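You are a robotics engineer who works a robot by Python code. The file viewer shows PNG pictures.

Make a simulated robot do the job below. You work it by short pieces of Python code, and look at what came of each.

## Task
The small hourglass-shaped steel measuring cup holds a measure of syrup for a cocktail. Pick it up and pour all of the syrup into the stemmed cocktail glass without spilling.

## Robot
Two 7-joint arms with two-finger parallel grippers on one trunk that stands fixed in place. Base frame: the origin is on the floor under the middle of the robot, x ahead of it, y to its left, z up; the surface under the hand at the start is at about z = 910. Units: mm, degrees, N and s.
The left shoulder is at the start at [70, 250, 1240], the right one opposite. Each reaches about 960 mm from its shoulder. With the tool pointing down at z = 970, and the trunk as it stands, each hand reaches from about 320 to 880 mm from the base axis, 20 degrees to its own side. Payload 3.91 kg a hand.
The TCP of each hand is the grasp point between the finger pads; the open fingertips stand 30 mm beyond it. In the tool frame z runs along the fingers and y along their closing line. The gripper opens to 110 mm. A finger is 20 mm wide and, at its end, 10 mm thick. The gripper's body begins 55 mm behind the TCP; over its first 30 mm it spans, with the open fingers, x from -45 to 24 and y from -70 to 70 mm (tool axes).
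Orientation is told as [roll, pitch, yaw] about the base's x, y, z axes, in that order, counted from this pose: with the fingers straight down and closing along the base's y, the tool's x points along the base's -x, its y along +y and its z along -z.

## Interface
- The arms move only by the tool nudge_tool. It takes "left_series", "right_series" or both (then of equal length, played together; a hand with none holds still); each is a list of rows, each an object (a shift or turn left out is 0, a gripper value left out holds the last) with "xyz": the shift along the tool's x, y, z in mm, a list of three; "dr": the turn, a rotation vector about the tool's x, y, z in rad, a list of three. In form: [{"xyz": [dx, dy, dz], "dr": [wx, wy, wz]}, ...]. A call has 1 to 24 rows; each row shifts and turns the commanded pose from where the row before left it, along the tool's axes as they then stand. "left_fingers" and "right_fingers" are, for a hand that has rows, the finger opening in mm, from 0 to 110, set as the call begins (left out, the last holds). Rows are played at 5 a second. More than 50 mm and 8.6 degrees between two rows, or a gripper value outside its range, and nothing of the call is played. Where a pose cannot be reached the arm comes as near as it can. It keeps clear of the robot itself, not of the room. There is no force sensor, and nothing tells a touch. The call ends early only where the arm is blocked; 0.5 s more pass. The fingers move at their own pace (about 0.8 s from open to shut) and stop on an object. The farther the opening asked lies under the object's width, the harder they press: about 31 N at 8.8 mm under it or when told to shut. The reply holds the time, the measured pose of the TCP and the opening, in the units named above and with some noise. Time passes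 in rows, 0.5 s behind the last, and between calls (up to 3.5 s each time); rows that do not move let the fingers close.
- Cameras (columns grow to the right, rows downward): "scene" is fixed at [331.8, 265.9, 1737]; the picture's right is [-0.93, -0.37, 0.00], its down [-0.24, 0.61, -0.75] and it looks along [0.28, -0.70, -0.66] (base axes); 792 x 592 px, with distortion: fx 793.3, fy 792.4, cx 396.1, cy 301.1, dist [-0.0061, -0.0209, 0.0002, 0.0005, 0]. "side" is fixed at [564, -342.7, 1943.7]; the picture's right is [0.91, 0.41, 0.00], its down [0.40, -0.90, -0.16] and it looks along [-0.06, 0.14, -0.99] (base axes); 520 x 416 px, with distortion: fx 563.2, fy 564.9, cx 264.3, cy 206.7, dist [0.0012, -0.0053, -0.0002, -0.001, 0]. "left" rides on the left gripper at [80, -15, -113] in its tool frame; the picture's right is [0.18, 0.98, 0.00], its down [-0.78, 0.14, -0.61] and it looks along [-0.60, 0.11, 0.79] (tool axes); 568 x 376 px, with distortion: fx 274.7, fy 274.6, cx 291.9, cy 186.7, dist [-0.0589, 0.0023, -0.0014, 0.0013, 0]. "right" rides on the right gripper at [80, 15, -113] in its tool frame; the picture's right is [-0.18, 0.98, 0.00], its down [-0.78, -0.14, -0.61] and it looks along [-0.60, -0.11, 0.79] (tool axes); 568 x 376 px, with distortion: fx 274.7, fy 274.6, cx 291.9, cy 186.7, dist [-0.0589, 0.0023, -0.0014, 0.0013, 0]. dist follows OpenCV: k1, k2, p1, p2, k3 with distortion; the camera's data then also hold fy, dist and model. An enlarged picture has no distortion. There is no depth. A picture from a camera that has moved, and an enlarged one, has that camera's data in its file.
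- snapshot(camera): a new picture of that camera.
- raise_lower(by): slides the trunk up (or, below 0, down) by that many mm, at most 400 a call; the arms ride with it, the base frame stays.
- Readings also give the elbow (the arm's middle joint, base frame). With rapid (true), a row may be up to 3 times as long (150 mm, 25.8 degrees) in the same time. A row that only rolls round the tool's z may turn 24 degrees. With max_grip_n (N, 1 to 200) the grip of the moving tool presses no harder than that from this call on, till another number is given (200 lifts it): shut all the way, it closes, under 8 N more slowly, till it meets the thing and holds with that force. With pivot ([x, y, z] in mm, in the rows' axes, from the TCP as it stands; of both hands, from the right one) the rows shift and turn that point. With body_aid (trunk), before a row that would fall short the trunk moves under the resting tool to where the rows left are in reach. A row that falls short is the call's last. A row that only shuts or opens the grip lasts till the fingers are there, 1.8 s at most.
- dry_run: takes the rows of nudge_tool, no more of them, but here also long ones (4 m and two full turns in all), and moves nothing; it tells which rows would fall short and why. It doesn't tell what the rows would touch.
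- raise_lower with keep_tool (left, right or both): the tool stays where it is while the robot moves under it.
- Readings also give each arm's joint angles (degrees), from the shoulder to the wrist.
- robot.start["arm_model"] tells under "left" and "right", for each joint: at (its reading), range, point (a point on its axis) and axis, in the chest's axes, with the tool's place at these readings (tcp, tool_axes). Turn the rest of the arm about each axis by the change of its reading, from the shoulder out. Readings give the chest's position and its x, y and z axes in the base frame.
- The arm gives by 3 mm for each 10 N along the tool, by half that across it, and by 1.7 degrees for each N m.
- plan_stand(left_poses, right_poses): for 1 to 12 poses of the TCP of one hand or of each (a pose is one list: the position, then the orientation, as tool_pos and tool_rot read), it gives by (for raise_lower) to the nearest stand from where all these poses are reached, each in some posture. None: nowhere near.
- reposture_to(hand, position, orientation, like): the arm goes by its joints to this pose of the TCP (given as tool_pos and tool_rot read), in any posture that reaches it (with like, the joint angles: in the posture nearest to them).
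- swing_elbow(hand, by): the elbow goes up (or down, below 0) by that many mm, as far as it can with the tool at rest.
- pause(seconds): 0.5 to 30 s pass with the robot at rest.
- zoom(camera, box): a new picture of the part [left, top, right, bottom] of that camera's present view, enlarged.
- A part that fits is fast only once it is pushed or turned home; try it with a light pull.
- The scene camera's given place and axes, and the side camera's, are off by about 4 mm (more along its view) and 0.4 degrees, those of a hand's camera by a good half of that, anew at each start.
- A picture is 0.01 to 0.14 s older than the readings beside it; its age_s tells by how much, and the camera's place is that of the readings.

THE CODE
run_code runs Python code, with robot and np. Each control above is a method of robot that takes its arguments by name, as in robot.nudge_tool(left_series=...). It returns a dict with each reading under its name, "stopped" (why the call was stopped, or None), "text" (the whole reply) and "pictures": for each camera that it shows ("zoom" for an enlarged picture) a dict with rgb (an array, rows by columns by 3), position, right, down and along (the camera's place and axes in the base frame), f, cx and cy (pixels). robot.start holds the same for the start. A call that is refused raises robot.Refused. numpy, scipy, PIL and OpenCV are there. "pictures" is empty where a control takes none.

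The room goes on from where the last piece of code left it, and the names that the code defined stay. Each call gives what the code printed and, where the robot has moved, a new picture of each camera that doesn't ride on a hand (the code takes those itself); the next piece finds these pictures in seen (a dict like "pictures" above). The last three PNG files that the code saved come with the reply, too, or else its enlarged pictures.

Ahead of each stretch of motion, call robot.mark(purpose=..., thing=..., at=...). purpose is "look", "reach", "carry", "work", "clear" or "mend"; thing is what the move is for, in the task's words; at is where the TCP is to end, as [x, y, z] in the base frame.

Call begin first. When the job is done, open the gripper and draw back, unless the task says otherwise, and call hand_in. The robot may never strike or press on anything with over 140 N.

Request:
begin()

```text
The code runs in /workdir/runs/start0.
t: 0.0
left_tool_pos: [583.0, 2.3, 1397.5]
left_tool_rot: [0.0, 0.0, 0.2]
left_finger_gap: 110.1
left_joint angles: [117.2, 9.7, -77.0, 67.3, -70.1, 115.2, -114.7]
left_elbow: [420.8, 300.3, 1426.3]
right_tool_pos: [487.8, -452.9, 1300.0]
right_tool_rot: [0.1, 0.0, 0.1]
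right_finger_gap: 109.8
right_joint angles: [-12.0, 123.8, 25.2, 100.6, -55.7, 93.0, -157.3]
right_elbow: [136.4, -578.3, 1464.6]
trunk travel left (down, up): [-675.0, 265.0]
chest position: [4.9, -1.7, 1239.6]
chest axes: [[1.0, 0.0004, -0.0035], [-0.0004, 1.0, 0.0016], [0.0035, -0.0016, 1.0]]
at 0 s; pictures: scene, side
```

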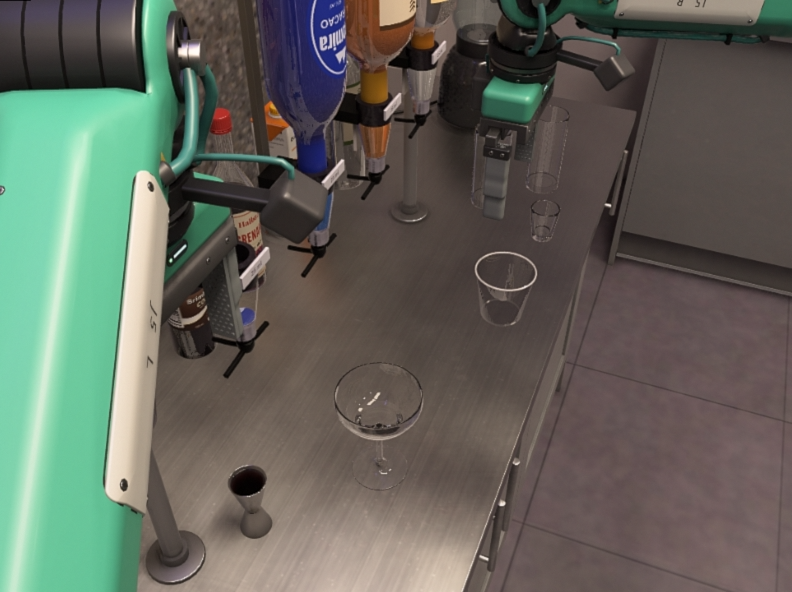

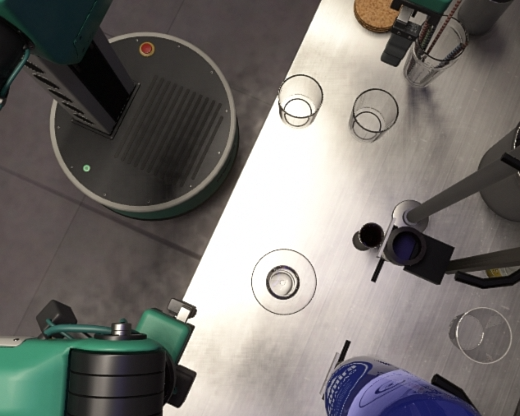

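```python
from PIL import Image
import json
print(robot.start.keys())
print(robot.start['arm_model'])
for k,v in robot.start['pictures'].items():
    print(k,{a:b for a,b in v.items() if a!='rgb'})
def sv(p,name,scale=1):
    im=Image.fromarray(p['rgb'])
    if scale!=1: im=im.resize((int(im.width*scale),int(im.height*scale)),Image.LANCZOS)
    im.save(name)
L0=robot.snapshot(camera='left'); R0=robot.snapshot(camera='right')
print(L0['text'])
sv(L0['pictures']['left'],'l0.png',2); sv(R0['pictures']['right'],'r0.png',2)
```

```text
dict_keys(['stopped', 'text', 't', 'left_tool_pos', 'left_tool_rot', 'left_finger_gap', 'left_joint angles', 'left_elbow', 'right_tool_pos', 'right_tool_rot', 'right_finger_gap', 'right_joint angles', 'right_elbow', 'trunk travel left (down, up)', 'chest position', 'chest axes', 'pictures', 'arm_model'])
{'left': {'at': [117.19, 9.73, -77.05, 67.33, -70.12, 115.17, -114.74], 'range': [[-66.0, 170.0], [-23.0, 147.0], [-147.0, 147.0], [2.0, 144.0], [-164.0, 164.0], [-115.0, 115.0], [-172.0, 172.0]], 'point': [[65.6, 176.3, 0.3], [65.6, 251.9, 0.2], [170.6, 272.3, 54.5], [416.5, 300.6, 187.0], [477.0, 214.0, 244.1], [571.9, 7.6, 352.2], [572.3, 7.5, 297.2]], 'axis': [[0.0, -1.0, 0.0016], [-0.46, 0.0014, 0.8879], [-0.8751, -0.1698, -0.4531], [0.482, -0.2223, -0.8475], [-0.3772, 0.8205, -0.4297], [0.9076, 0.4197, 0.0048], [-0.0063, 0.0024, 1.0]], 'slides': [False, False, False, False, False, False, False], 'tcp': [573.1, 7.2, 162.2], 'tool_axes': [[-1.0, -0.0014, -0.0063], [-0.0013, 1.0, -0.0024], [0.0063, -0.0024, -1.0]]}, 'right': {'at': [-11.99, 123.81, 25.17, 100.59, -55.71, 93.03, -157.34], 'range': [[-66.0, 170.0], [-23.0, 147.0], [-147.0, 147.0], [2.0, 144.0], [-164.0, 164.0], [-115.0, 115.0], [-172.0, 172.0]], 'point': [[65.6, -172.5, 0.8],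 [65.6, -248.1, 1.0], [79.3, -347.7, 66.5], [130.3, -575.4, 222.5], [245.1, -545.2, 240.7], [476.8, -448.2, 255.2], [477.1, -448.3, 200.2]], 'axis': [[0.0, -1.0, 0.0016], [-0.9789, 0.0003, 0.2044], [0.1137, -0.8301, 0.5459], [-0.2627, 0.5048, 0.8223], [0.921, 0.3854, 0.0576], [-0.3858, 0.9226, -0.0045], [0.0062, -0.0022, -1.0]], 'slides': [False, False, False, False, False, False, False], 'tcp': [478.0, -448.6, 65.2], 'tool_axes': [[-1.0, -0.0005, -0.0062], [-0.0005, 1.0, -0.0023], [0.0062, -0.0022, -1.0]]}}
scene {'position': array([ 331.8,  265.9, 1737. ]), 'right': array([-0.9299, -0.3679,  0.    ]), 'down': array([-0.2422,  0.612 , -0.7528]), 'along': array([ 0.277 , -0.7   , -0.6582]), 'f': 793.3, 'cx': 396.1, 'cy': 301.1, 'fy': 792.4, 'dist': array([-0.0061, -0.0209,  0.0002,  0.0005,  0.    ]), 'model': 'radial', 'age_s': 0.073}
right {'position': array([ 407.8, -437.2, 1413.8]), 'right': array([0.1782, 0.984 , 0.0021]), 'down': array([ 0.7757, -0.1418,  0.6149]), 'along': array([ 0.6054, -0.108 , -0.7885]), 'f': 274.7, 'cx': 291.9, 'cy': 186.7, 'fy': 274.6, 'dist': array([-0.0589,  0.0023, -0.0014,  0.0013,  0.    ]), 'model': 'radial', 'age_s': 0.034}
left {'position': array([ 503. ,  -10.7, 1511.7]), 'right': array([-0.1792,  0.9838,  0.0041]), 'down': array([0.7769, 0.1389, 0.6141]), 'along': array([ 0.6036,  0.1132, -0.7892]), 'f': 274.7, 'cx': 291.9, 'cy': 186.7, 'fy': 274.6, 'dist': array([-0.0589,  0.0023, -0.0014,  0.0013,  0.    ]), 'model': 'radial', 'age_s': 0.043}
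side {'position': array([ 564. , -342.7, 1943.7]), 'right': array([0.9126, 0.4089, 0.    ]), 'down': array([ 0.4037, -0.901 , -0.1587]), 'along': array([-0.0649,  0.1448, -0.9873]), 'f': 563.2, 'cx': 264.3, 'cy': 206.7, 'fy': 564.9, 'dist': array([ 0.0012, -0.0053, -0.0002, -0.001 ,  0.    ]), 'model': 'radial', 'age_s': 0.084}
taken
at 0 s; pictures: l0.png, r0.png
```

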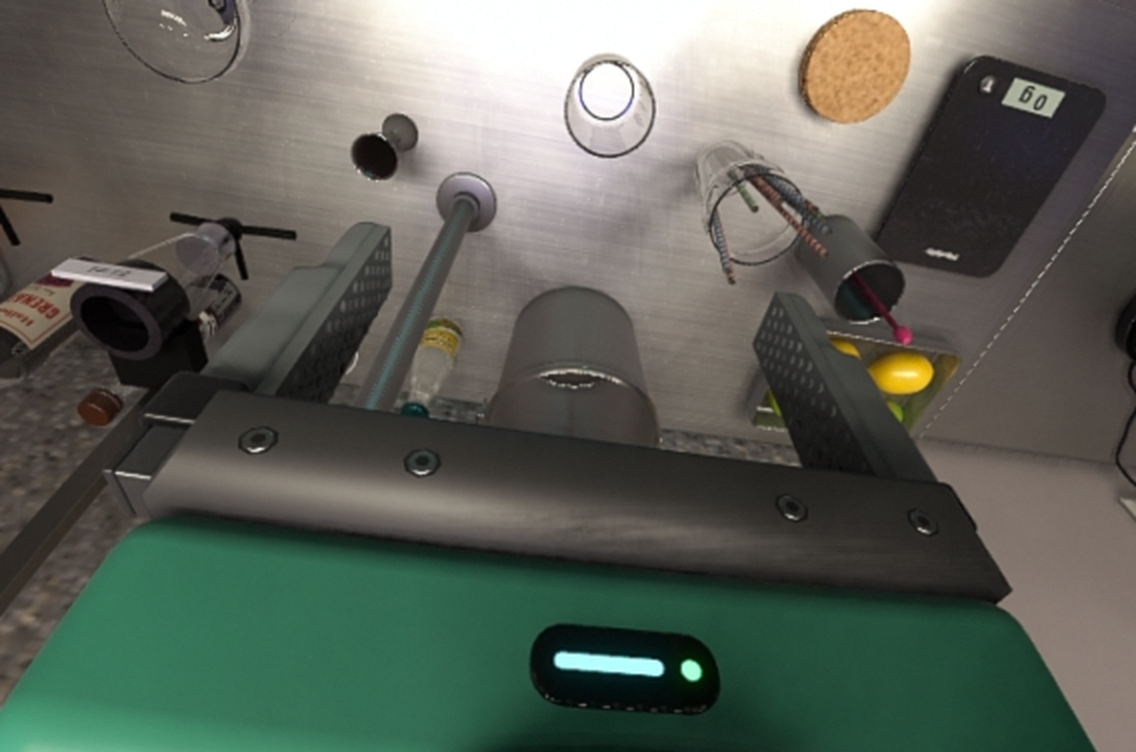

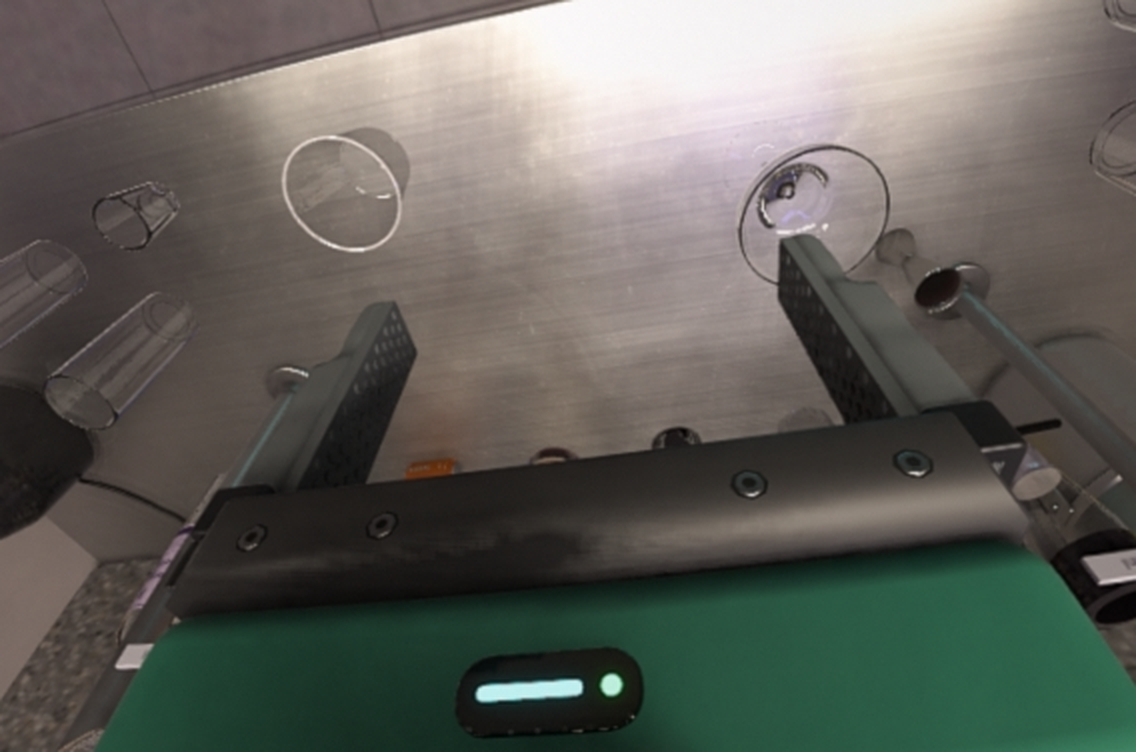

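```python
Z={}
def zm(cam,box,name):
    r=robot.zoom(camera=cam,box=box)
    p=r['pictures']['zoom']; Z[name]=p; sv(p,name+'.png')
    print(name,p['rgb'].shape,{a:b for a,b in p.items() if a!='rgb'})
    return p
zm('scene',[190,445,310,555],'sj')
zm('side',[330,190,430,270],'dj')
zm('left',[155,35,255,125],'lj')
```

```text
sj (588, 792, 3) {'position': array([ 331.8,  265.9, 1737. ]), 'right': array([-0.9299, -0.3679,  0.    ]), 'down': array([-0.2422,  0.612 , -0.7528]), 'along': array([ 0.277 , -0.7   , -0.6582]), 'f': 4219.5, 'cx': 1174.3, 'cy': -766.5, 'age_s': 0.073}
dj (417, 520, 3) {'position': array([ 564. , -342.7, 1943.7]), 'right': array([0.9126, 0.4089, 0.    ]), 'down': array([ 0.4037, -0.901 , -0.1587]), 'along': array([-0.0649,  0.1448, -0.9873]), 'f': 2925.2, 'cx': -341.6, 'cy': 87.8, 'age_s': 0.084}
lj (377, 568, 3) {'position': array([ 503. ,  -10.7, 1511.7]), 'right': array([-0.1792,  0.9838,  0.0041]), 'down': array([0.7769, 0.1389, 0.6141]), 'along': array([ 0.6036,  0.1132, -0.7892]), 'f': 1090.0, 'cx': 639.1, 'cy': 622.1, 'age_s': 0.043}
at 0 s; pictures: sj.png, dj.png, lj.png
```

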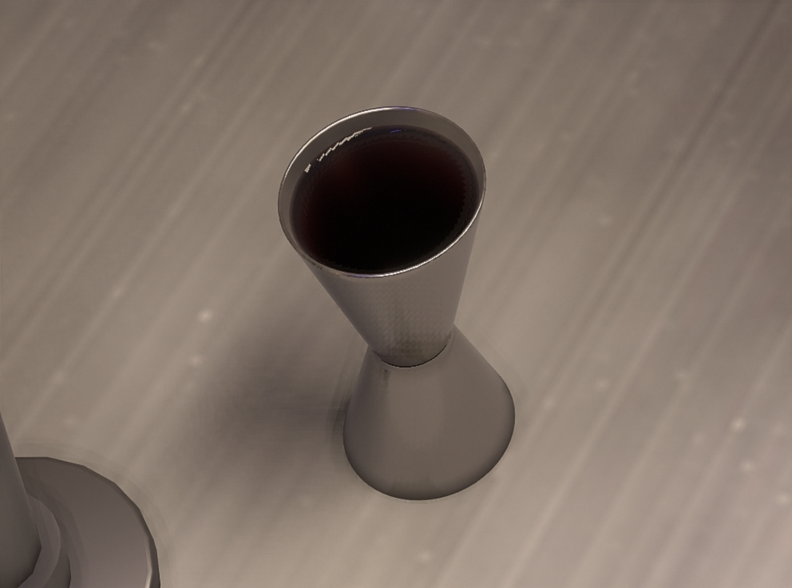

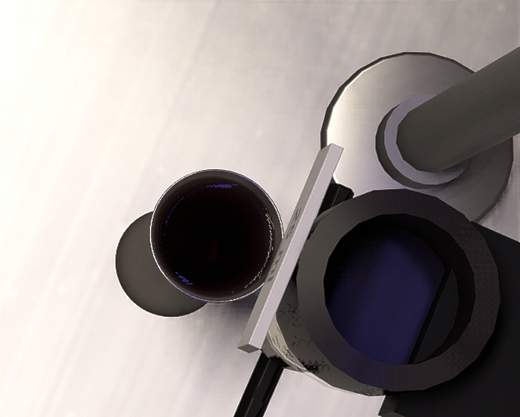

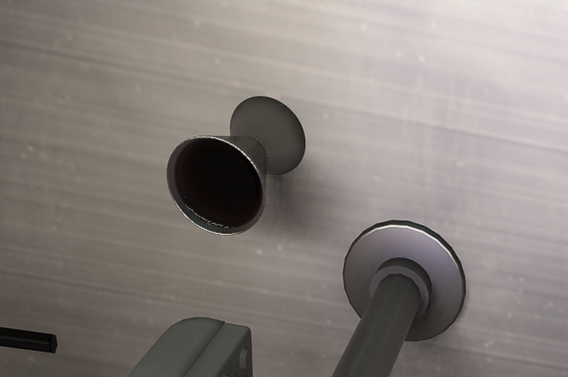

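```python
zm('scene',[300,350,460,500],'sg')
zm('side',[235,240,335,320],'dg')
zm('right',[360,60,510,170],'rg')
```

```text
sg (588, 792, 3) {'position': array([ 331.8,  265.9, 1737. ]), 'right': array([-0.9299, -0.3679,  0.    ]), 'down': array([-0.2422,  0.612 , -0.7528]), 'along': array([ 0.277 , -0.7   , -0.6582]), 'f': 3102.1, 'cx': 459.1, 'cy': -191.5, 'age_s': 0.073}
dg (417, 520, 3) {'position': array([ 564. , -342.7, 1943.7]), 'right': array([0.9126, 0.4089, 0.    ]), 'down': array([ 0.4037, -0.901 , -0.1587]), 'along': array([-0.0649,  0.1448, -0.9873]), 'f': 2927.6, 'cx': 152.0, 'cy': -171.4, 'age_s': 0.084}
rg (377, 568, 3) {'position': array([ 407.8, -437.2, 1413.8]), 'right': array([0.1782, 0.984 , 0.0021]), 'down': array([ 0.7757, -0.1418,  0.6149]), 'along': array([ 0.6054, -0.108 , -0.7885]), 'f': 890.5, 'cx': -198.0, 'cy': 430.8, 'age_s': 0.034}
at 0 s; pictures: sg.png, dg.png, rg.png
```

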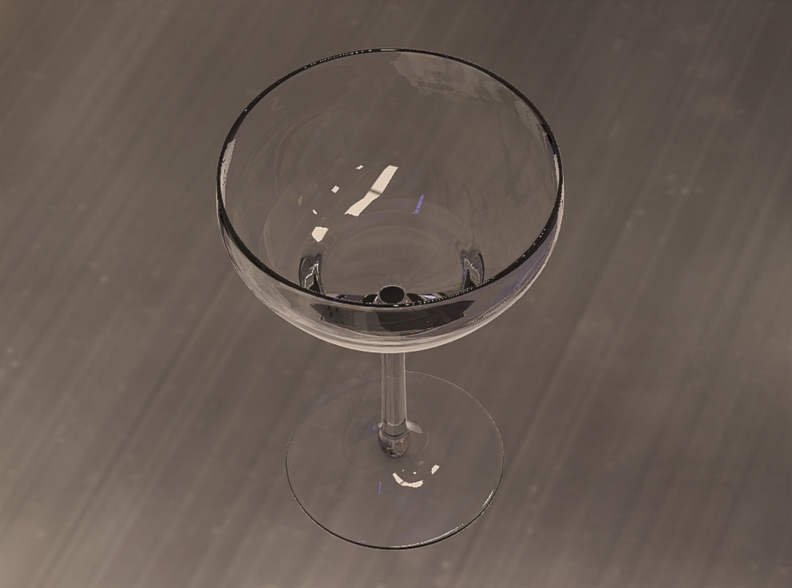

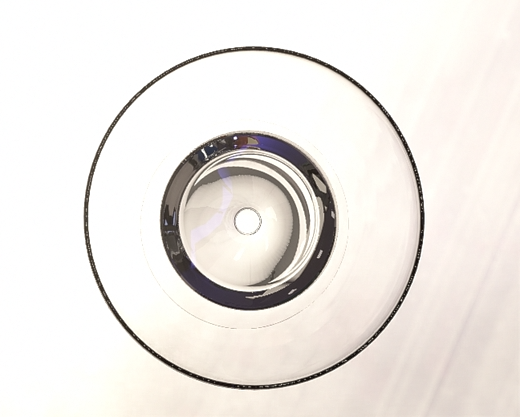

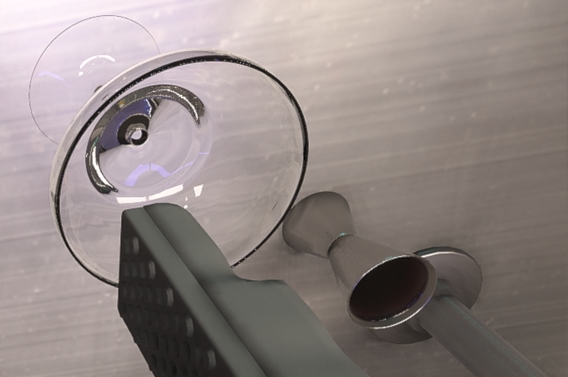

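```python
import cv2
from scipy.optimize import least_squares
from scipy.spatial.transform import Rotation as Rot
def ray(p,u,v):
    if 'dist' in p:
        K=np.array([[p['f'],0,p['cx']],[0,p.get('fy',p['f']),p['cy']],[0,0,1]])
        x,y=cv2.undistortPoints(np.array([[[u,v]]],float),K,np.array(p['dist'],float))[0,0]
    else: x,y=(u-p['cx'])/p['f'],(v-p['cy'])/p['f']
    d=np.array(p['along'])+x*np.array(p['right'])+y*np.array(p['down'])
    return np.array(p['position']),d/np.linalg.norm(d)
def proj(p,X):
    X=np.atleast_2d(X)-p['position']
    c=np.stack([X@p['right'],X@p['down'],X@p['along']],1)
    if 'dist' in p:
        K=np.array([[p['f'],0,p['cx']],[0,p.get('fy',p['f']),p['cy']],[0,0,1]])
        return cv2.projectPoints(c,np.zeros(3),np.zeros(3),K,np.array(p['dist'],float))[0][:,0]
    return np.stack([c[:,0]/c[:,2]*p['f']+p['cx'],c[:,1]/c[:,2]*p['f']+p['cy']],1)
def atz(p,u,v,z):
    o,d=ray(p,u,v); return o+d*(z-o[2])/d[2]
def tri(obs):
    A=np.zeros((3,3));b=np.zeros(3);rs=[]
    for p,u,v in obs:
        o,d=ray(p,u,v);M=np.eye(3)-np.outer(d,d);A+=M;b+=M@o;rs.append((o,M))
    X=np.linalg.solve(A,b)
    return X.round(1),[round(float(np.linalg.norm(M@(X-o))),1) for o,M in rs]
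def fitc(obs,x0,z=None):
    def res(x):
        zz=x[3] if z is None else z
        r=[]
        for p,pts in obs:
            for u,v in pts:
                X=atz(p,u,v,zz); r.append(np.hypot(X[0]-x[0],X[1]-x[1])-x[2])
        return r
    s=least_squares(res,x0)
    return s.x.round(1),np.round(np.abs(s.fun).max(),1)
jr={'sj':[(278,205),(398,106),(486,180),(365,277),(310,140),(455,122),(455,245),(305,256)],
    'dj':[(150,235),(217,169),(217,302),(170,189),(171,283),(264,189)],
    'lj':[(167,174),(205,135),(266,195),(226,235),(186,216),(248,153)],
    'rg':[(347,306),(408,254),(437,280),(375,329)]}
print('jig rim',fitc([(Z[k],v) for k,v in jr.items()],[700,-100,20,1000]))
jb={'sj':[(343,435),(420,499),(515,415),(370,483),(490,470)],
    'dj':[(115,260),(168,317),(131,300),(131,222)],
    'lj':[(230,125),(260,96),(305,143),(291,111),(285,174)],
    'rg':[(283,228),(325,191),(300,201),(295,250)]}
print('jig base',fitc([(Z[k],v) for k,v in jb.items()],[700,-100,20,910]))
gr={'sg':[(218,185),(390,48),(562,180),(390,307),(270,88),(510,88),(510,270),(270,273)],
    'dg':[(85,218),(253,47),(424,217),(254,388),(134,98),(375,98),(375,338),(134,338)],
    'rg':[(58,200),(215,56),(307,150),(240,262),(100,105),(100,280)]}
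print('glass rim',fitc([(Z[k],v) for k,v in gr.items()],[550,-200,45,1050]))
gb={'sg':[(286,460),(395,549),(504,455),(450,383),(320,525),(470,524)],
    'rg':[(29,95),(108,15),(150,35),(55,38),(45,137)]}
print('glass base',fitc([(Z[k],v) for k,v in gb.items()],[550,-200,35,910]))
for k,v in jr.items(): print(k,fitc([(Z[k],v)],[700,-100,20],z=1000))
for k,v in jb.items(): print(k,fitc([(Z[k],v)],[700,-100,20],z=910))
for k,v in gr.items(): print(k,fitc([(Z[k],v)],[550,-200,45],z=1050))
```

```text
jig rim (array([ 686. , -172.7,   21.9,  998.1]), np.float64(6.1))
jig base (array([ 685.9, -172.2,   20.2,  915.2]), np.float64(4.3))
glass rim (array([ 582.1, -305.7,   51.4, 1049.2]), np.float64(4.0))
glass base (array([ 582.6, -305.9,   35.4,  910.9]), np.float64(2.7))
sj (array([ 684.3, -171.8,   21.7]), np.float64(0.2))
dj (array([ 687.2, -174.5,   21.7]), np.float64(0.3))
lj (array([ 681.8, -170.3,   21.9]), np.float64(0.3))
rg (array([ 690.5, -172.1,   22.2]), np.float64(0.2))
sj (array([-120854.9,  206998.7,  240183.1]), np.float64(9.6))
dj (array([ 687.2, -173.9,   19.6]), np.float64(0.0))
lj (array([ 683.2, -171.3,   19.2]), np.float64(0.2))
rg (array([ 692.5, -169.9,   19.9]), np.float64(0.2))
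sg (array([ 579.6, -304.3,   51. ]), np.float64(0.8))
dg (array([ 582.2, -307.4,   51.3]), np.float64(0.2))
rg (array([ 584.6, -304.9,   51.9]), np.float64(0.8))
at 0 s; pictures: none, as the robot has not moved
```

```python
zm('scene',[130,200,390,400],'so')
zm('side',[310,150,520,400],'do')
zm('left',[0,60,190,230],'lo')
```

```text
so (588, 792, 3) {'position': array([ 331.8,  265.9, 1737. ]), 'right': array([-0.9299, -0.3679,  0.    ]), 'down': array([-0.2422,  0.612 , -0.7528]), 'along': array([ 0.277 , -0.7   , -0.6582]), 'f': 2324.7, 'cx': 795.3, 'cy': 297.1, 'age_s': 0.073}
do (417, 520, 3) {'position': array([ 564. , -342.7, 1943.7]), 'right': array([0.9126, 0.4089, 0.    ]), 'down': array([ 0.4037, -0.901 , -0.1587]), 'along': array([-0.0649,  0.1448, -0.9873]), 'f': 941.6, 'cx': 75.7, 'cy': 94.5, 'age_s': 0.084}
lo (377, 568, 3) {'position': array([ 503. ,  -10.7, 1511.7]), 'right': array([-0.1792,  0.9838,  0.0041]), 'down': array([0.7769, 0.1389, 0.6141]), 'along': array([ 0.6036,  0.1132, -0.7892]), 'f': 554.6, 'cx': 673.2, 'cy': 280.1, 'age_s': 0.043}
at 0 s; pictures: so.png, do.png, lo.png
```

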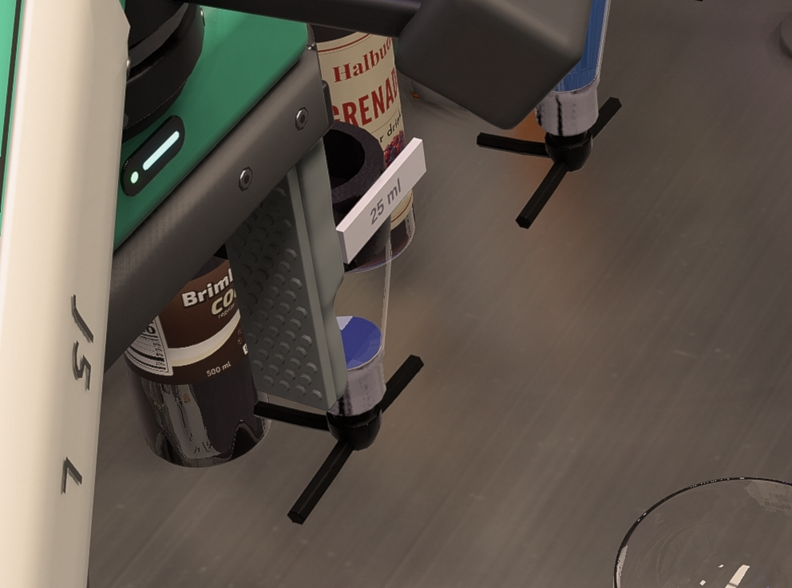

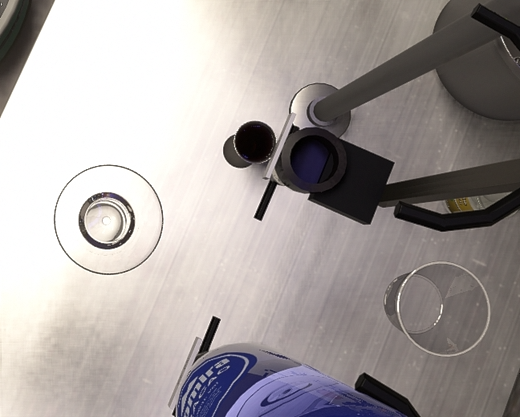

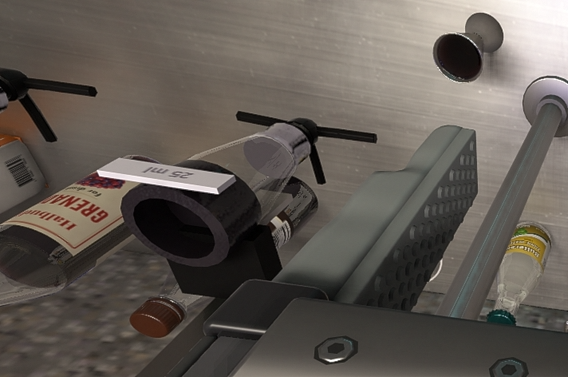

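```python
S=robot.start['pictures']
print('bar -y end',tri([(Z['so'],418,360),(Z['do'],258,218),(Z['lo'],238,116)]))
print('bar +y end',tri([(Z['so'],296,518),(Z['lo'],376,138)]))
print('bar back end',tri([(Z['so'],255,408),(Z['lo'],321,182)]))
print('hub',tri([(Z['so'],354,425),(Z['lo'],303,131)]))
print('label -y top',tri([(Z['so'],418,140),(Z['do'],266,178),(Z['lo'],97,170)]))
print('2nd bar +y end',tri([(Z['so'],523,222),(Z['do'],217,319),(Z['lo'],95,91)]))
print('pole base',tri([(S['scene'],176,556),(Z['dj'],417,146),(Z['lj'],404,280)]))
print('pole base z',atz(Z['lj'],404,280,916),atz(Z['dj'],417,146,916))
# glasses
print('glass A base',atz(S['side'],298,113,912),'rim@1010',atz(S['side'],300,97,1010))
print('glass B base',atz(S['side'],367,125,912),atz(S['left'],303,44,912), 'rim',tri([(S['side'],375,112),(S['left'],305,53)]))
print('plastic cup',tri([(S['scene'],506,271),(S['right'],171,96)]))
print('cup2', atz(Z['do'],413,303,912))
print('counter edge',atz(S['side'],322,0,910),atz(S['side'],190,290,910),atz(S['scene'],466,590,910),atz(S['scene'],636,112,910))
print('waist',tri([(Z['sj'],411,340),(Z['rg'],341,245)]))
for z in (940,945,950,955):
    print(z,fitc([(Z['sj'],[(369,347),(380,360),(405,367),(432,360),(447,346),(453,330)])],[685,-172,9],z=z))
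```

```text
bar -y end (array([ 689.3, -261.7, 1162.3]), [0.9, 2.5, 1.7])
bar +y end (array([ 686. , -174.3, 1166.2]), [0.6, 0.6])
bar back end (array([ 730.3, -219.7, 1160.8]), [1.1, 1.1])
hub (array([ 688.3, -218.7, 1168.7]), [1.0, 1.0])
label -y top (array([ 665.1, -245.9, 1281.2]), [0.3, 1.8, 2.1])
2nd bar +y end (array([ 690.8, -350. , 1158.4]), [1.2, 2.2, 2.3])
pole base (array([749.8, -99.6, 910.9]), [2.0, 1.7, 3.4])
pole base z [744.48640058 -97.12438819 916.        ] [ 750.55974237 -101.02732592  916.        ]
glass A base [ 4.81092488e+02 -5.16338367e-01  9.12000000e+02] rim@1010 [ 480.62730948   -5.23525735 1010.        ]
glass B base [610.22703965  31.46585566 912.        ] [603.7208214   32.40715469 912.        ] rim (array([609.3,  35.4, 975.4]), [2.2, 2.2])
plastic cup (array([ 518.6, -649. ,  993.2]), [0.9, 0.9])
cup2 [ 918.58572291 -250.10270032  912.        ]
counter edge [431.64845619 231.75832682 910.        ] [ 435.42758767 -385.60556088  910.        ] [ 426.34551932 -185.37869942  910.        ] [  424.13871563 -1389.75542912   910.        ]
waist (array([ 687.5, -172.7,  945.1]), [2.2, 2.2])
940 (array([ 688.7, -176.8,    9.5]), np.float64(0.1))
945 (array([ 686.5, -174. ,    9.4]), np.float64(0.1))
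950 (array([ 684.2, -171.2,    9.4]), np.float64(0.1))
955 (array([ 682. , -168.5,    9.3]), np.float64(0.1))
at 0 s; pictures: none, as the robot has not moved
```

```python
AM=robot.start['arm_model']
CP=np.array(robot.start['chest position']); CA=np.array(robot.start['chest axes']).T
R0m=np.diag([-1.,1,-1])
def rot2R(r): return Rot.from_euler('xyz',r,degrees=True).as_matrix()@R0m
def R2rot(R): return Rot.from_matrix(R@R0m.T).as_euler('xyz',degrees=True)
def fk(h,q,cp=None,full=False):
    m=AM[h]; cp=CP if cp is None else cp
    R=np.eye(3);t=np.zeros(3);pts=[];axs=[]
    for i in range(7):
        a=np.array(m['axis'][i]);a/=np.linalg.norm(a);p=np.array(m['point'][i])
        pts.append(cp+CA@(R@p+t));axs.append(CA@R@a)
        Ri=Rot.from_rotvec(a*np.radians(q[i]-m['at'][i])).as_matrix()
        t=R@(p-Ri@p)+t;R=R@Ri
    P=cp+CA@(R@np.array(m['tcp'])+t);RR=CA@R@np.array(m['tool_axes']).T
    return (P,RR,np.array(pts),np.array(axs)) if full else (P,RR)
for h in('left','right'):
    P,RR,pts,axs=fk(h,AM[h]['at'],full=True);print(P.round(1),R2rot(RR).round(2),pts[3].round())
def ik(h,P,R,q0,it=60,cp=None):
    q=np.array(q0,float);rg=np.array(AM[h]['range'])
    for _ in range(it):
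        p,r,pts,axs=fk(h,q,cp,True)
        e=np.r_[P-p,200*Rot.from_matrix(R@r.T).as_rotvec()]
        if np.linalg.norm(e)<0.05:break
        J=np.vstack([np.cross(axs,p-pts).T,200*axs.T])
        act=np.ones(7)
        for k in range(3):
            Jw=J*act
            dq=np.degrees(Jw.T@np.linalg.solve(Jw@Jw.T+25*np.eye(6),e))
            bad=((q>=rg[:,1]-1e-6)&(dq>0))|((q<=rg[:,0]+1e-6)&(dq<0))
            if not bad.any():break
            act[bad]=0
        dq*=min(1,15/max(1e-9,np.abs(dq).max()))
        q=np.clip(q+dq,rg[:,0],rg[:,1])
    return q,np.linalg.norm(e)
def Rgrasp(psi,al,camup=True):
    psi,al=np.radians([psi,al])
    z=np.array([np.cos(psi)*np.cos(al),np.sin(psi)*np.cos(al),-np.sin(al)])
    x=np.array([np.cos(psi)*np.sin(al),np.sin(psi)*np.sin(al),np.cos(al)])*(1 if camup else -1)
    return np.stack([x,np.cross(z,x),z],1)
JG=np.array([685,-172,949.]);GL=np.array([582,-305.5,1049.])
rng=np.random.default_rng(0)
for h in('right','left'):
  for camup,al in((True,22),(False,40)):
    R=Rgrasp(-12,al,camup);rg=np.array(AM[h]['range']);out=[]
    for k in range(40):
        q,e=ik(h,JG,R,rng.uniform(rg[:,0],rg[:,1]),it=80)
        if e<0.2: out.append((np.abs(q-AM[h]['at']).sum(),q))
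    out.sort(key=lambda a:a[0])
    print(h,camup,len(out))
    for d,q in out[:12]: print('  ',round(d),q.round(),fk(h,q,full=True)[2][3].round())
```

```text
[ 578.6    5.5 1399.8] [-0.05 -0.16  0.1 ] [ 422.  299. 1426.]
[ 483.3 -450.2 1302.4] [-0.04 -0.15  0.05] [ 136. -577. 1461.]
right True 11
   378 [  13.  -20.    0.  104.  -30.  -48. -172.] [ 171. -110.  878.]
   454 [  30.   24.  -44.  104.  -20.  -71. -119.] [ 268. -396.  924.]
   612 [ 13. -23.   2. 104. 150.  46.   5.] [170. -95. 885.]
   612 [ 13. -21.   1. 104. 150.  47.   7.] [ 171. -105.  880.]
   627 [ 16.  -0. -17. 104. 151.  59.  32.] [ 196. -242.  860.]
   642 [ 20.  11. -28. 104. 154.  65.  45.] [ 224. -317.  876.]
   655 [  83.   33. -116.  104.    5.  -79.  -66.] [ 414. -450. 1190.]
   809 [ 101.   19. -142.  104. -164.   74.  137.] [ 448. -370. 1299.]
   820 [ 103.   17. -145.  104. -162.   73.  140.] [ 450. -355. 1312.]
   825 [ 104.   16. -147.  104. -162.   73.  142.] [ 451. -347. 1318.]
   826 [ 104.   15. -147.  104. -162.   73.  142.] [ 451. -345. 1320.]
right False 18
   438 [  23.    0.  -17.  103.  164.   80. -154.] [ 244. -246.  879.]
   438 [  23.    0.  -17.  103.  164.   80. -154.] [ 244. -247.  879.]
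   521 [  85.   34. -109.  103. -153.   71.  -78.] [ 409. -461. 1205.]
   526 [  87.   34. -111.  103. -152.   71.  -77.] [ 411. -458. 1212.]
   552 [ 20. -23.   4. 103. -29. -70.   2.] [217. -95. 901.]
   552 [ 20. -23.   4. 103. -29. -70.   2.] [217. -95. 901.]
   552 [ 20. -23.   4. 103. -29. -70.   2.] [217. -95. 901.]
   573 [ 20. -12.  -6. 103. -23. -76.  14.] [ 226. -167.  880.]
   593 [ 22.  -2. -14. 103. -18. -79.  24.] [ 239. -231.  877.]
   594 [ 22.  -1. -15. 103. -17. -79.  24.] [ 240. -234.  878.]
   639 [ 110.   16. -147.  103. -143.   54.  -48.] [ 439. -350. 1359.]
   701 [ 46.  31. -58. 103.   9. -83.  67.] [ 332. -439. 1003.]
left True 17
   351 [ 61.  -1. -87.  77.  -6. -67. -96.] [ 421.  223. 1049.]
   352 [  40.   -8.  -59.   77.  -23.  -61. -122.] [334. 180. 946.]
   353 [  40.   -8.  -59.   77.  -23.  -61. -122.] [333. 180. 946.]
   356 [ 63.  -1. -90.  77.  -4. -67. -94.] [ 427.  223. 1060.]
   356 [ 63.  -1. -90.  77.  -4. -67. -94.] [ 428.  223. 1062.]
   370 [ 69.  -1. -97.  77.   0. -67. -87.] [ 442.  221. 1095.]
   371 [ 69.  -1. -98.  77.   1. -67. -87.] [ 444.  220. 1097.]
   409 [  24.  -23.  -33.   77.  -37.  -49. -147.] [233.  84. 914.]
   409 [  24.  -23.  -33.   77.  -37.  -49. -147.] [233.  84. 914.]
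   464 [ 101.  -20. -143.   77.   29.  -57.  -44.] [ 438.  101. 1296.]
   473 [ 103.  -23. -147.   77.   31.  -55.  -40.] [ 429.   84. 1307.]
   478 [  88.   -8. -122.   77. -164.   64.  116.] [ 463.  177. 1213.]
left False 15
   221 [  64.   -3.  -81.   75. -164.   71. -110.] [ 430.  211. 1068.]
   221 [  65.   -3.  -83.   75. -163.   71. -108.] [ 433.  212. 1074.]
   221 [  65.   -3.  -83.   75. -163.   71. -108.] [ 433.  212. 1075.]
   223 [  67.   -2.  -86.   75. -161.   70. -106.] [ 438.  213. 1086.]
   223 [  67.   -2.  -86.   75. -161.   70. -106.] [ 439.  214. 1087.]
   240 [  83.   -4. -107.   75. -146.   62.  -89.] [ 464.  202. 1185.]
   242 [  84.   -5. -109.   75. -145.   61.  -88.] [ 465.  199. 1195.]
   267 [  97.  -11. -127.   75. -134.   51.  -74.] [ 458.  156. 1275.]
   462 [  36.  -18.  -41.   75.  164.   71. -145.] [304. 113. 945.]
   531 [ 62.  -3. -79.  75.  14. -72.  68.] [ 424.  209. 1056.]
   541 [ 39. -15. -46.  75. -12. -72.  39.] [324. 133. 953.]
   544 [ 32. -23. -34.  75. -22. -69.  28.] [279.  84. 941.]
at 0 s; pictures: none, as the robot has not moved
```

```python
CP=np.array(robot.start['chest position'])+np.array([4.5,-2.9,-2.3])
# liquid level
for z in (990,992,994,996):
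    print(z,fitc([(Z['sj'],[(291,215),(398,126),(477,187),(318,156),(450,139)])],[685,-172,20],z=z))
PSI,AL=-10,25
RG=Rgrasp(PSI,AL)
PG=JG-8*RG[:,2]
PRE=PG-90*RG[:,2]
print(PG,PRE,R2rot(RG))
qs=np.array(robot.start['right_joint angles'])
for seed in ([30,24,-44,104,-20,-71,-119],[45,38,-65,110,-12,-78,-100],[60,45,-85,110,-5,-80,-85],[83,33,-116,104,5,-79,-66]):
    q,e=ik('right',PRE,RG,seed)
    print('goal',q.round(),round(e,2),fk('right',q,full=True)[2][3].round())
    for s in np.linspace(0,1,9):
        P,R,pts,_=fk('right',qs+(q-qs)*s,full=True)
        print('    ',P.round(),R[:,2].round(2),'wr',pts[5].round(),'el',pts[3].round())
def rows_from(P0,R0,poses):
    rows=[]
    for P,R in poses:
        rows.append({'xyz':(R0.T@(P-P0)).round(3).tolist(),'dr':Rot.from_matrix(R0.T@R).as_rotvec().round(6).tolist()})
        P0,R0=P,R
    return rows
Ps=np.array(robot.start['right_tool_pos']);Rs=rot2R(robot.start['right_tool_rot'])
r=robot.dry_run(right_series=rows_from(Ps,Rs,[(PRE,RG),(PG,RG)]))
print(r)
```

```text
990 (array([ 687.4, -175.5,   19.7]), np.float64(0.3))
992 (array([ 686.5, -174.3,   19.6]), np.float64(0.3))
994 (array([ 685.5, -173.1,   19.6]), np.float64(0.3))
996 (array([ 684.6, -171.9,   19.5]), np.float64(0.3))
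[ 677.85968852 -170.74097044  952.38094609] [ 597.53118434 -156.57688783  990.41658965] [  0.  65. 170.]
goal [  26.   25.  -45.  122.  -18.  -85. -123.] 0.0 [ 249. -410.  913.]
     [ 488. -453. 1300.] [ 0. -0. -1.] wr [ 487. -453. 1490.] el [ 141. -580. 1458.]
     [ 522. -454. 1245.] [ 0.28  0.37 -0.89] wr [ 470. -524. 1413.] el [ 114. -623. 1386.]
     [ 560. -445. 1209.] [ 0.54  0.6  -0.59] wr [ 457. -558. 1322.] el [  98. -647. 1303.]
     [ 596. -436. 1182.] [ 0.75  0.61 -0.24] wr [ 453. -553. 1228.] el [  96. -652. 1216.]
     [ 626. -425. 1151.] [0.89 0.45 0.03] wr [ 456. -510. 1146.] el [ 108. -637. 1130.]
     [ 646. -399. 1109.] [0.97 0.19 0.13] wr [ 462. -435. 1084.] el [ 133. -603. 1053.]
     [ 653. -345. 1058.] [ 1.   -0.03  0.04] wr [ 464. -339. 1051.] el [ 167. -552.  988.]
     [ 640. -260. 1014.] [ 0.97 -0.15 -0.17] wr [ 455. -232. 1047.] el [ 207. -487.  941.]
     [ 598. -157.  990.] [ 0.89 -0.16 -0.42] wr [ 428. -127. 1071.] el [ 249. -410.  913.]
goal [  44.   36.  -66.  122.   -9.  -90. -104.] 0.0 [ 313. -472. 1002.]
     [ 488. -453. 1300.] [ 0. -0. -1.] wr [ 487. -453. 1490.] el [ 141. -580. 1458.]
     [ 520. -456. 1250.] [ 0.28  0.36 -0.89] wr [ 466. -526. 1418.] el [ 109. -620. 1395.]
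     [ 558. -450. 1217.] [ 0.55  0.58 -0.6 ] wr [ 453. -560. 1331.] el [  92. -644. 1321.]
     [ 596. -442. 1191.] [ 0.76  0.59 -0.27] wr [ 452. -555. 1241.] el [  94. -653. 1243.]
     [ 630. -427. 1158.] [ 0.9   0.44 -0.02] wr [ 459. -510. 1161.] el [ 115. -645. 1168.]
     [ 655. -393. 1113.] [0.98 0.21 0.06] wr [ 470. -433. 1103.] el [ 151. -622. 1102.]
     [ 663. -331. 1062.] [ 1.    0.02 -0.04] wr [ 473. -335. 1070.] el [ 200. -584. 1050.]
     [ 645. -245. 1018.] [ 0.97 -0.09 -0.23] wr [ 461. -228. 1062.] el [ 256. -533. 1017.]
     [ 598. -157.  990.] [ 0.89 -0.16 -0.42] wr [ 428. -127. 1071.] el [ 313. -472. 1002.]
goal [ 61.  39. -86. 122.  -2. -91. -89.] 0.0 [ 357. -490. 1082.]
     [ 488. -453. 1300.] [ 0. -0. -1.] wr [ 487. -453. 1490.] el [ 141. -580. 1458.]
     [ 516. -461. 1251.] [ 0.28  0.37 -0.89] wr [ 462. -530. 1420.] el [ 103. -619. 1398.]
     [ 554. -456. 1218.] [ 0.55  0.58 -0.6 ] wr [ 448. -566. 1332.] el [  86. -643. 1326.]
     [ 594. -446. 1190.] [ 0.76  0.59 -0.27] wr [ 449. -557. 1241.] el [  91. -653. 1251.]
     [ 633. -423. 1155.] [ 0.9   0.44 -0.05] wr [ 462. -507. 1164.] el [ 119. -647. 1182.]
     [ 661. -378. 1109.] [ 0.97  0.24 -0.  ] wr [ 476. -423. 1109.] el [ 166. -626. 1126.]
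     [ 668. -306. 1059.] [ 0.99  0.08 -0.11] wr [ 480. -322. 1080.] el [ 227. -592. 1088.]
     [ 647. -224. 1017.] [ 0.96 -0.03 -0.29] wr [ 465. -218. 1071.] el [ 293. -546. 1074.]
     [ 598. -157.  990.] [ 0.89 -0.16 -0.42] wr [ 428. -127. 1071.] el [ 357. -490. 1082.]
goal [  86.   36. -114.  122.    9.  -90.  -67.] 0.0 [ 409. -471. 1207.]
     [ 488. -453. 1300.] [ 0. -0. -1.] wr [ 487. -453. 1490.] el [ 141. -580. 1458.]
     [ 509. -468. 1250.] [ 0.28  0.38 -0.88] wr [ 456. -541. 1417.] el [  94. -620. 1395.]
     [ 546. -462. 1212.] [ 0.55  0.61 -0.58] wr [ 442. -577. 1321.] el [  78. -645. 1318.]
     [ 592. -439. 1178.] [ 0.74  0.62 -0.25] wr [ 450. -556. 1226.] el [  93. -653. 1241.]
     [ 637. -392. 1139.] [ 0.87  0.5  -0.07] wr [ 472. -486. 1152.] el [ 138. -644. 1178.]
     [ 667. -318. 1093.] [ 0.93  0.35 -0.08] wr [ 490. -385. 1108.] el [ 204. -619. 1139.]
     [ 668. -232. 1047.] [ 0.95  0.24 -0.22] wr [ 488. -277. 1089.] el [ 280. -580. 1131.]
     [ 639. -168. 1007.] [ 0.92  0.09 -0.38] wr [ 464. -185. 1080.] el [ 352. -530. 1155.]
     [ 598. -157.  990.] [ 0.89 -0.16 -0.42] wr [ 428. -127. 1071.] el [ 409. -471. 1207.]
{'stopped': None, 'text': 'right hand would fall short: row 1, 2 (row 1: joint 7 at its end (1 is at the shoulder); short by 307.0 mm and 119.0 degrees; another posture of the arm reaches the last pose; with body_aid the robot looks for a place from which the rows are in reach)', 'right hand would fall short': 'row 1, 2 (row 1: joint 7 at its end (1 is at the shoulder); short by 307.0 mm and 119.0 degrees; another posture of the arm reaches the last pose; with body_aid the robot looks for a place from which the rows are in reach)', 'pictures': {}}
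at 0 s; pictures: scene, side
```

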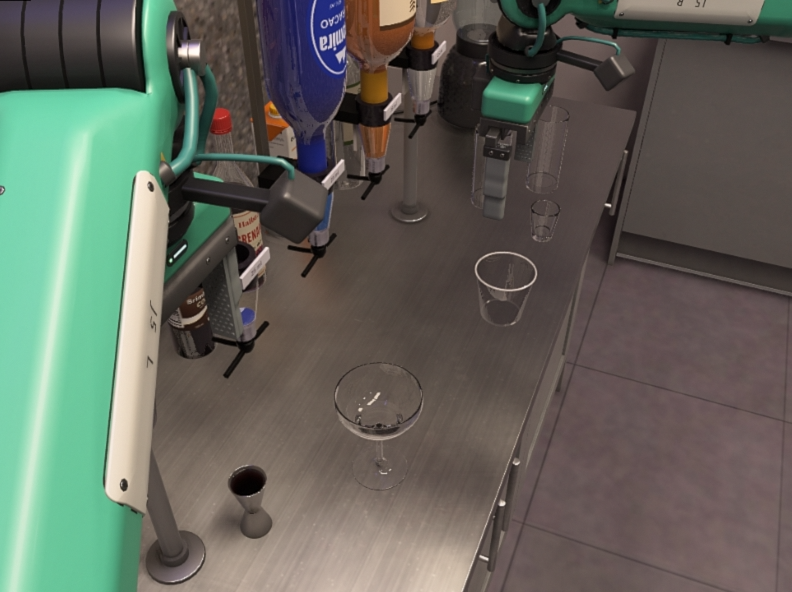

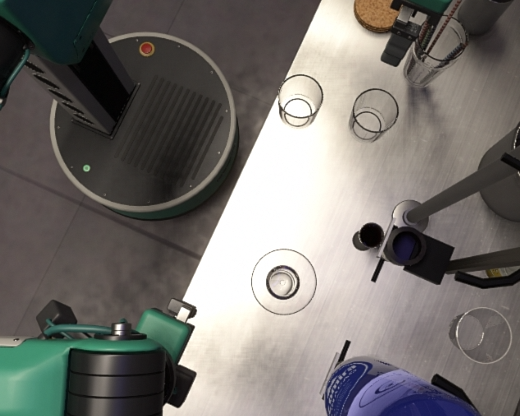

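```python
def boxpts(x0,x1,y0,y1,z0,z1,st=6):
    ax=[np.linspace(a,b,max(2,int(abs(b-a)/st)+1)) for a,b in((x0,x1),(y0,y1),(z0,z1))]
    G=np.stack(np.meshgrid(*ax,indexing='ij'),-1).reshape(-1,3)
    m=np.zeros(len(G),bool)
    for i in range(3): m|=(G[:,i]==ax[i][0])|(G[:,i]==ax[i][-1])
    return G[m]
def cylpts(r,z0,z1,st=8):
    return np.array([[r*np.cos(a),r*np.sin(a),z] for z in np.linspace(z0,z1,int(abs(z1-z0)/st)+2) for a in np.linspace(0,2*np.pi,36,endpoint=False)])
def handpts(gap,cy=15):
    g=gap/2
    return {'fing':np.vstack([boxpts(-10,10,s*g,s*(g+11),-5,30,4) for s in(1,-1)]+[boxpts(-11,11,s*g,s*(g+20),-55,-5,4) for s in(1,-1)]),
     'body':np.vstack([boxpts(-45,24,-70,70,-85,-55),boxpts(-55,35,-55,55,-135,-85),cylpts(55,-240,-120)]),
     'cam':np.vstack([boxpts(55,112,cy-28,cy+28,-150,-95),boxpts(20,70,-15,30,-155,-115)])}
def jigpts():
    o=[]
    for h in np.arange(-39,50,4.):
        r=9.4+(h*12.5/49 if h>0 else -h*10.4/39)
        o+=[[r*np.cos(a),r*np.sin(a),h] for a in np.linspace(0,2*np.pi,36,endpoint=False)]
    return np.array(o)
JP=jigpts()
def dcyl(X,c,r,z0,z1):
    dr=np.hypot(X[:,0]-c[0],X[:,1]-c[1])-r; dz=np.maximum(X[:,2]-z1,z0-X[:,2])
    return np.where((dr<0)&(dz<0),np.maximum(dr,dz),np.hypot(np.maximum(dr,0),np.maximum(dz,0)))
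def dbox(X,lo,hi):
    d=np.maximum(np.array(lo)-X,X-np.array(hi))
    return np.linalg.norm(np.maximum(d,0),axis=1)+np.minimum(d.max(1),0)
OBS={'coupe':lambda X:np.minimum(dcyl(X,GL,52,1000,1050),dcyl(X,GL,36,910,1000)),
 'gA':lambda X:dcyl(X,(481,-3),42,910,1030),'gB':lambda X:dcyl(X,(608,34),42,910,1000),
 'pole':lambda X:np.minimum(dcyl(X,(748,-99),13,910,1700),dcyl(X,(748,-99),35,910,925)),
 'disp':lambda X:np.minimum.reduce([dbox(X,(672,-900,1152),(760,-170,1260)),dbox(X,(660,-900,1255),(760,-185,1300)),dbox(X,(635,-900,1300),(760,-340,1700))]),
 'cup':lambda X:dcyl(X,(518,-649),48,910,1000),
 'table':lambda X:dbox(X,(425,-1400,0),(1100,900,910)),
 'lhand':lambda X:dbox(X,(470,-75,1365),(640,80,1700))}
def clear(X):
    d={k:f(X).min() for k,f in OBS.items()};k=min(d,key=d.get);return k,int(round(d[k]))
def armclear(pts):
    X=np.vstack([pts[3]+(pts[5]-pts[3])*s for s in np.linspace(0,1,20)])
    k,d=clear(X);return k,d-55
OFF=8.
Rj=RG.T.copy()   # jigger axes in the tool frame
def pourpose(psi,al,phi,lipxy,lipz):
    R=Rgrasp(psi,al)@Rot.from_rotvec([0,0,np.radians(phi)]).as_matrix()
    u=R@Rj[:,2]
    dn=np.array([0,0,-1.])+u*u[2]
    dn=dn/np.linalg.norm(dn) if np.linalg.norm(dn)>1e-3 else R[:,1]
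    lip=OFF*R[:,2]+49*u+22*dn
    P=np.r_[lipxy,lipz]-lip
    return P,R,u
HP=handpts(24)
def world(P,R,hp=HP,jig=True):
    o={k:v@R.T+P for k,v in hp.items()}
    if jig:o['jig']=(JP@Rj.T+[0,0,OFF])@R.T+P
    return o
for al_end in (25,15,5):
  print('al_end',al_end)
  for phi in (0,10,20,30,45,60,75,90,105,120,130):
    al=25+(al_end-25)*np.clip((phi-30)/90,0,1)
    for lz in np.arange(1055,1170,2.):
        P,R,u=pourpose(-5,al,phi,GL[:2]+[0,10],lz)
        W=world(P,R);d={k:OBS['coupe'](v).min() for k,v in W.items()}
        if min(d.values())>10:break
    print(phi,'tilt',round(np.degrees(np.arccos(u[2]))),'az',round(np.degrees(np.arctan2(u[1],u[0]))),'lipz',lz,P.round(),{k:int(v) for k,v in d.items()})
```

```text
al_end 25
0 tilt 0 az 13 lipz 1149.0 [ 577. -273. 1103.] {'fing': 31, 'body': 43, 'cam': 130, 'jig': 11}
10 tilt 9 az -97 lipz 1147.0 [ 578. -266. 1105.] {'fing': 30, 'body': 40, 'cam': 128, 'jig': 10}
20 tilt 18 az -99 lipz 1143.0 [ 581. -259. 1107.] {'fing': 28, 'body': 37, 'cam': 125, 'jig': 10}
30 tilt 27 az -101 lipz 1139.0 [ 583. -254. 1109.] {'fing': 27, 'body': 36, 'cam': 122, 'jig': 11}
45 tilt 41 az -105 lipz 1115.0 [ 587. -248. 1095.] {'fing': 11, 'body': 28, 'cam': 98, 'jig': 14}
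60 tilt 54 az -109 lipz 1099.0 [ 592. -245. 1091.] {'fing': 10, 'body': 23, 'cam': 80, 'jig': 22}
75 tilt 67 az -113 lipz 1087.0 [ 596. -245. 1091.] {'fing': 10, 'body': 20, 'cam': 67, 'jig': 27}
90 tilt 80 az -118 lipz 1077.0 [ 599. -249. 1093.] {'fing': 10, 'body': 22, 'cam': 59, 'jig': 27}
105 tilt 92 az -124 lipz 1067.0 [ 602. -255. 1094.] {'fing': 10, 'body': 25, 'cam': 53, 'jig': 17}
120 tilt 103 az -131 lipz 1061.0 [ 603. -263. 1097.] {'fing': 13, 'body': 30, 'cam': 52, 'jig': 11}
130 tilt 110 az -137 lipz 1061.0 [ 603. -269. 1102.] {'fing': 18, 'body': 35, 'cam': 54, 'jig': 11}
al_end 15
0 tilt 0 az 13 lipz 1149.0 [ 577. -273. 1103.] {'fing': 31, 'body': 43, 'cam': 130, 'jig': 11}
10 tilt 9 az -97 lipz 1147.0 [ 578. -266. 1105.] {'fing': 30, 'body': 40, 'cam': 128, 'jig': 10}
20 tilt 18 az -99 lipz 1143.0 [ 581. -259. 1107.] {'fing': 28, 'body': 37, 'cam': 125, 'jig': 10}
30 tilt 27 az -101 lipz 1139.0 [ 583. -254. 1109.] {'fing': 27, 'body': 36, 'cam': 122, 'jig': 11}
45 tilt 41 az -107 lipz 1113.0 [ 589. -248. 1094.] {'fing': 10, 'body': 24, 'cam': 94, 'jig': 14}
60 tilt 55 az -111 lipz 1097.0 [ 594. -246. 1090.] {'fing': 10, 'body': 17, 'cam': 73, 'jig': 22}
75 tilt 69 az -115 lipz 1085.0 [ 597. -246. 1090.] {'fing': 11, 'body': 13, 'cam': 59, 'jig': 27}
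90 tilt 82 az -119 lipz 1073.0 [ 599. -250. 1091.] {'fing': 11, 'body': 15, 'cam': 49, 'jig': 23}
105 tilt 96 az -123 lipz 1063.0 [ 600. -256. 1092.] {'fing': 11, 'body': 17, 'cam': 44, 'jig': 13}
120 tilt 109 az -129 lipz 1061.0 [ 599. -264. 1100.] {'fing': 18, 'body': 22, 'cam': 45, 'jig': 11}
130 tilt 117 az -134 lipz 1061.0 [ 598. -271. 1105.] {'fing': 24, 'body': 27, 'cam': 46, 'jig': 11}
al_end 5
0 tilt 0 az 13 lipz 1149.0 [ 577. -273. 1103.] {'fing': 31, 'body': 43, 'cam': 130, 'jig': 11}
10 tilt 9 az -97 lipz 1147.0 [ 578. -266. 1105.] {'fing': 30, 'body': 40, 'cam': 128, 'jig': 10}
20 tilt 18 az -99 lipz 1143.0 [ 581. -259. 1107.] {'fing': 28, 'body': 37, 'cam': 125, 'jig': 10}
30 tilt 27 az -101 lipz 1139.0 [ 583. -254. 1109.] {'fing': 27, 'body': 36, 'cam': 122, 'jig': 11}
45 tilt 41 az -109 lipz 1113.0 [ 590. -249. 1094.] {'fing': 10, 'body': 21, 'cam': 91, 'jig': 14}
60 tilt 56 az -113 lipz 1097.0 [ 595. -246. 1090.] {'fing': 10, 'body': 12, 'cam': 69, 'jig': 23}
75 tilt 70 az -117 lipz 1095.0 [ 598. -247. 1101.] {'fing': 21, 'body': 10, 'cam': 61, 'jig': 37}
90 tilt 85 az -120 lipz 1075.0 [ 599. -251. 1094.] {'fing': 14, 'body': 10, 'cam': 43, 'jig': 25}
105 tilt 100 az -122 lipz 1063.0 [ 598. -257. 1094.] {'fing': 11, 'body': 11, 'cam': 38, 'jig': 13}
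120 tilt 114 az -125 lipz 1061.0 [ 595. -266. 1102.] {'fing': 19, 'body': 14, 'cam': 38, 'jig': 11}
130 tilt 123 az -129 lipz 1061.0 [ 592. -272. 1107.] {'fing': 25, 'body': 20, 'cam': 40, 'jig': 11}
at 0 s; pictures: none, as the robot has not moved
```

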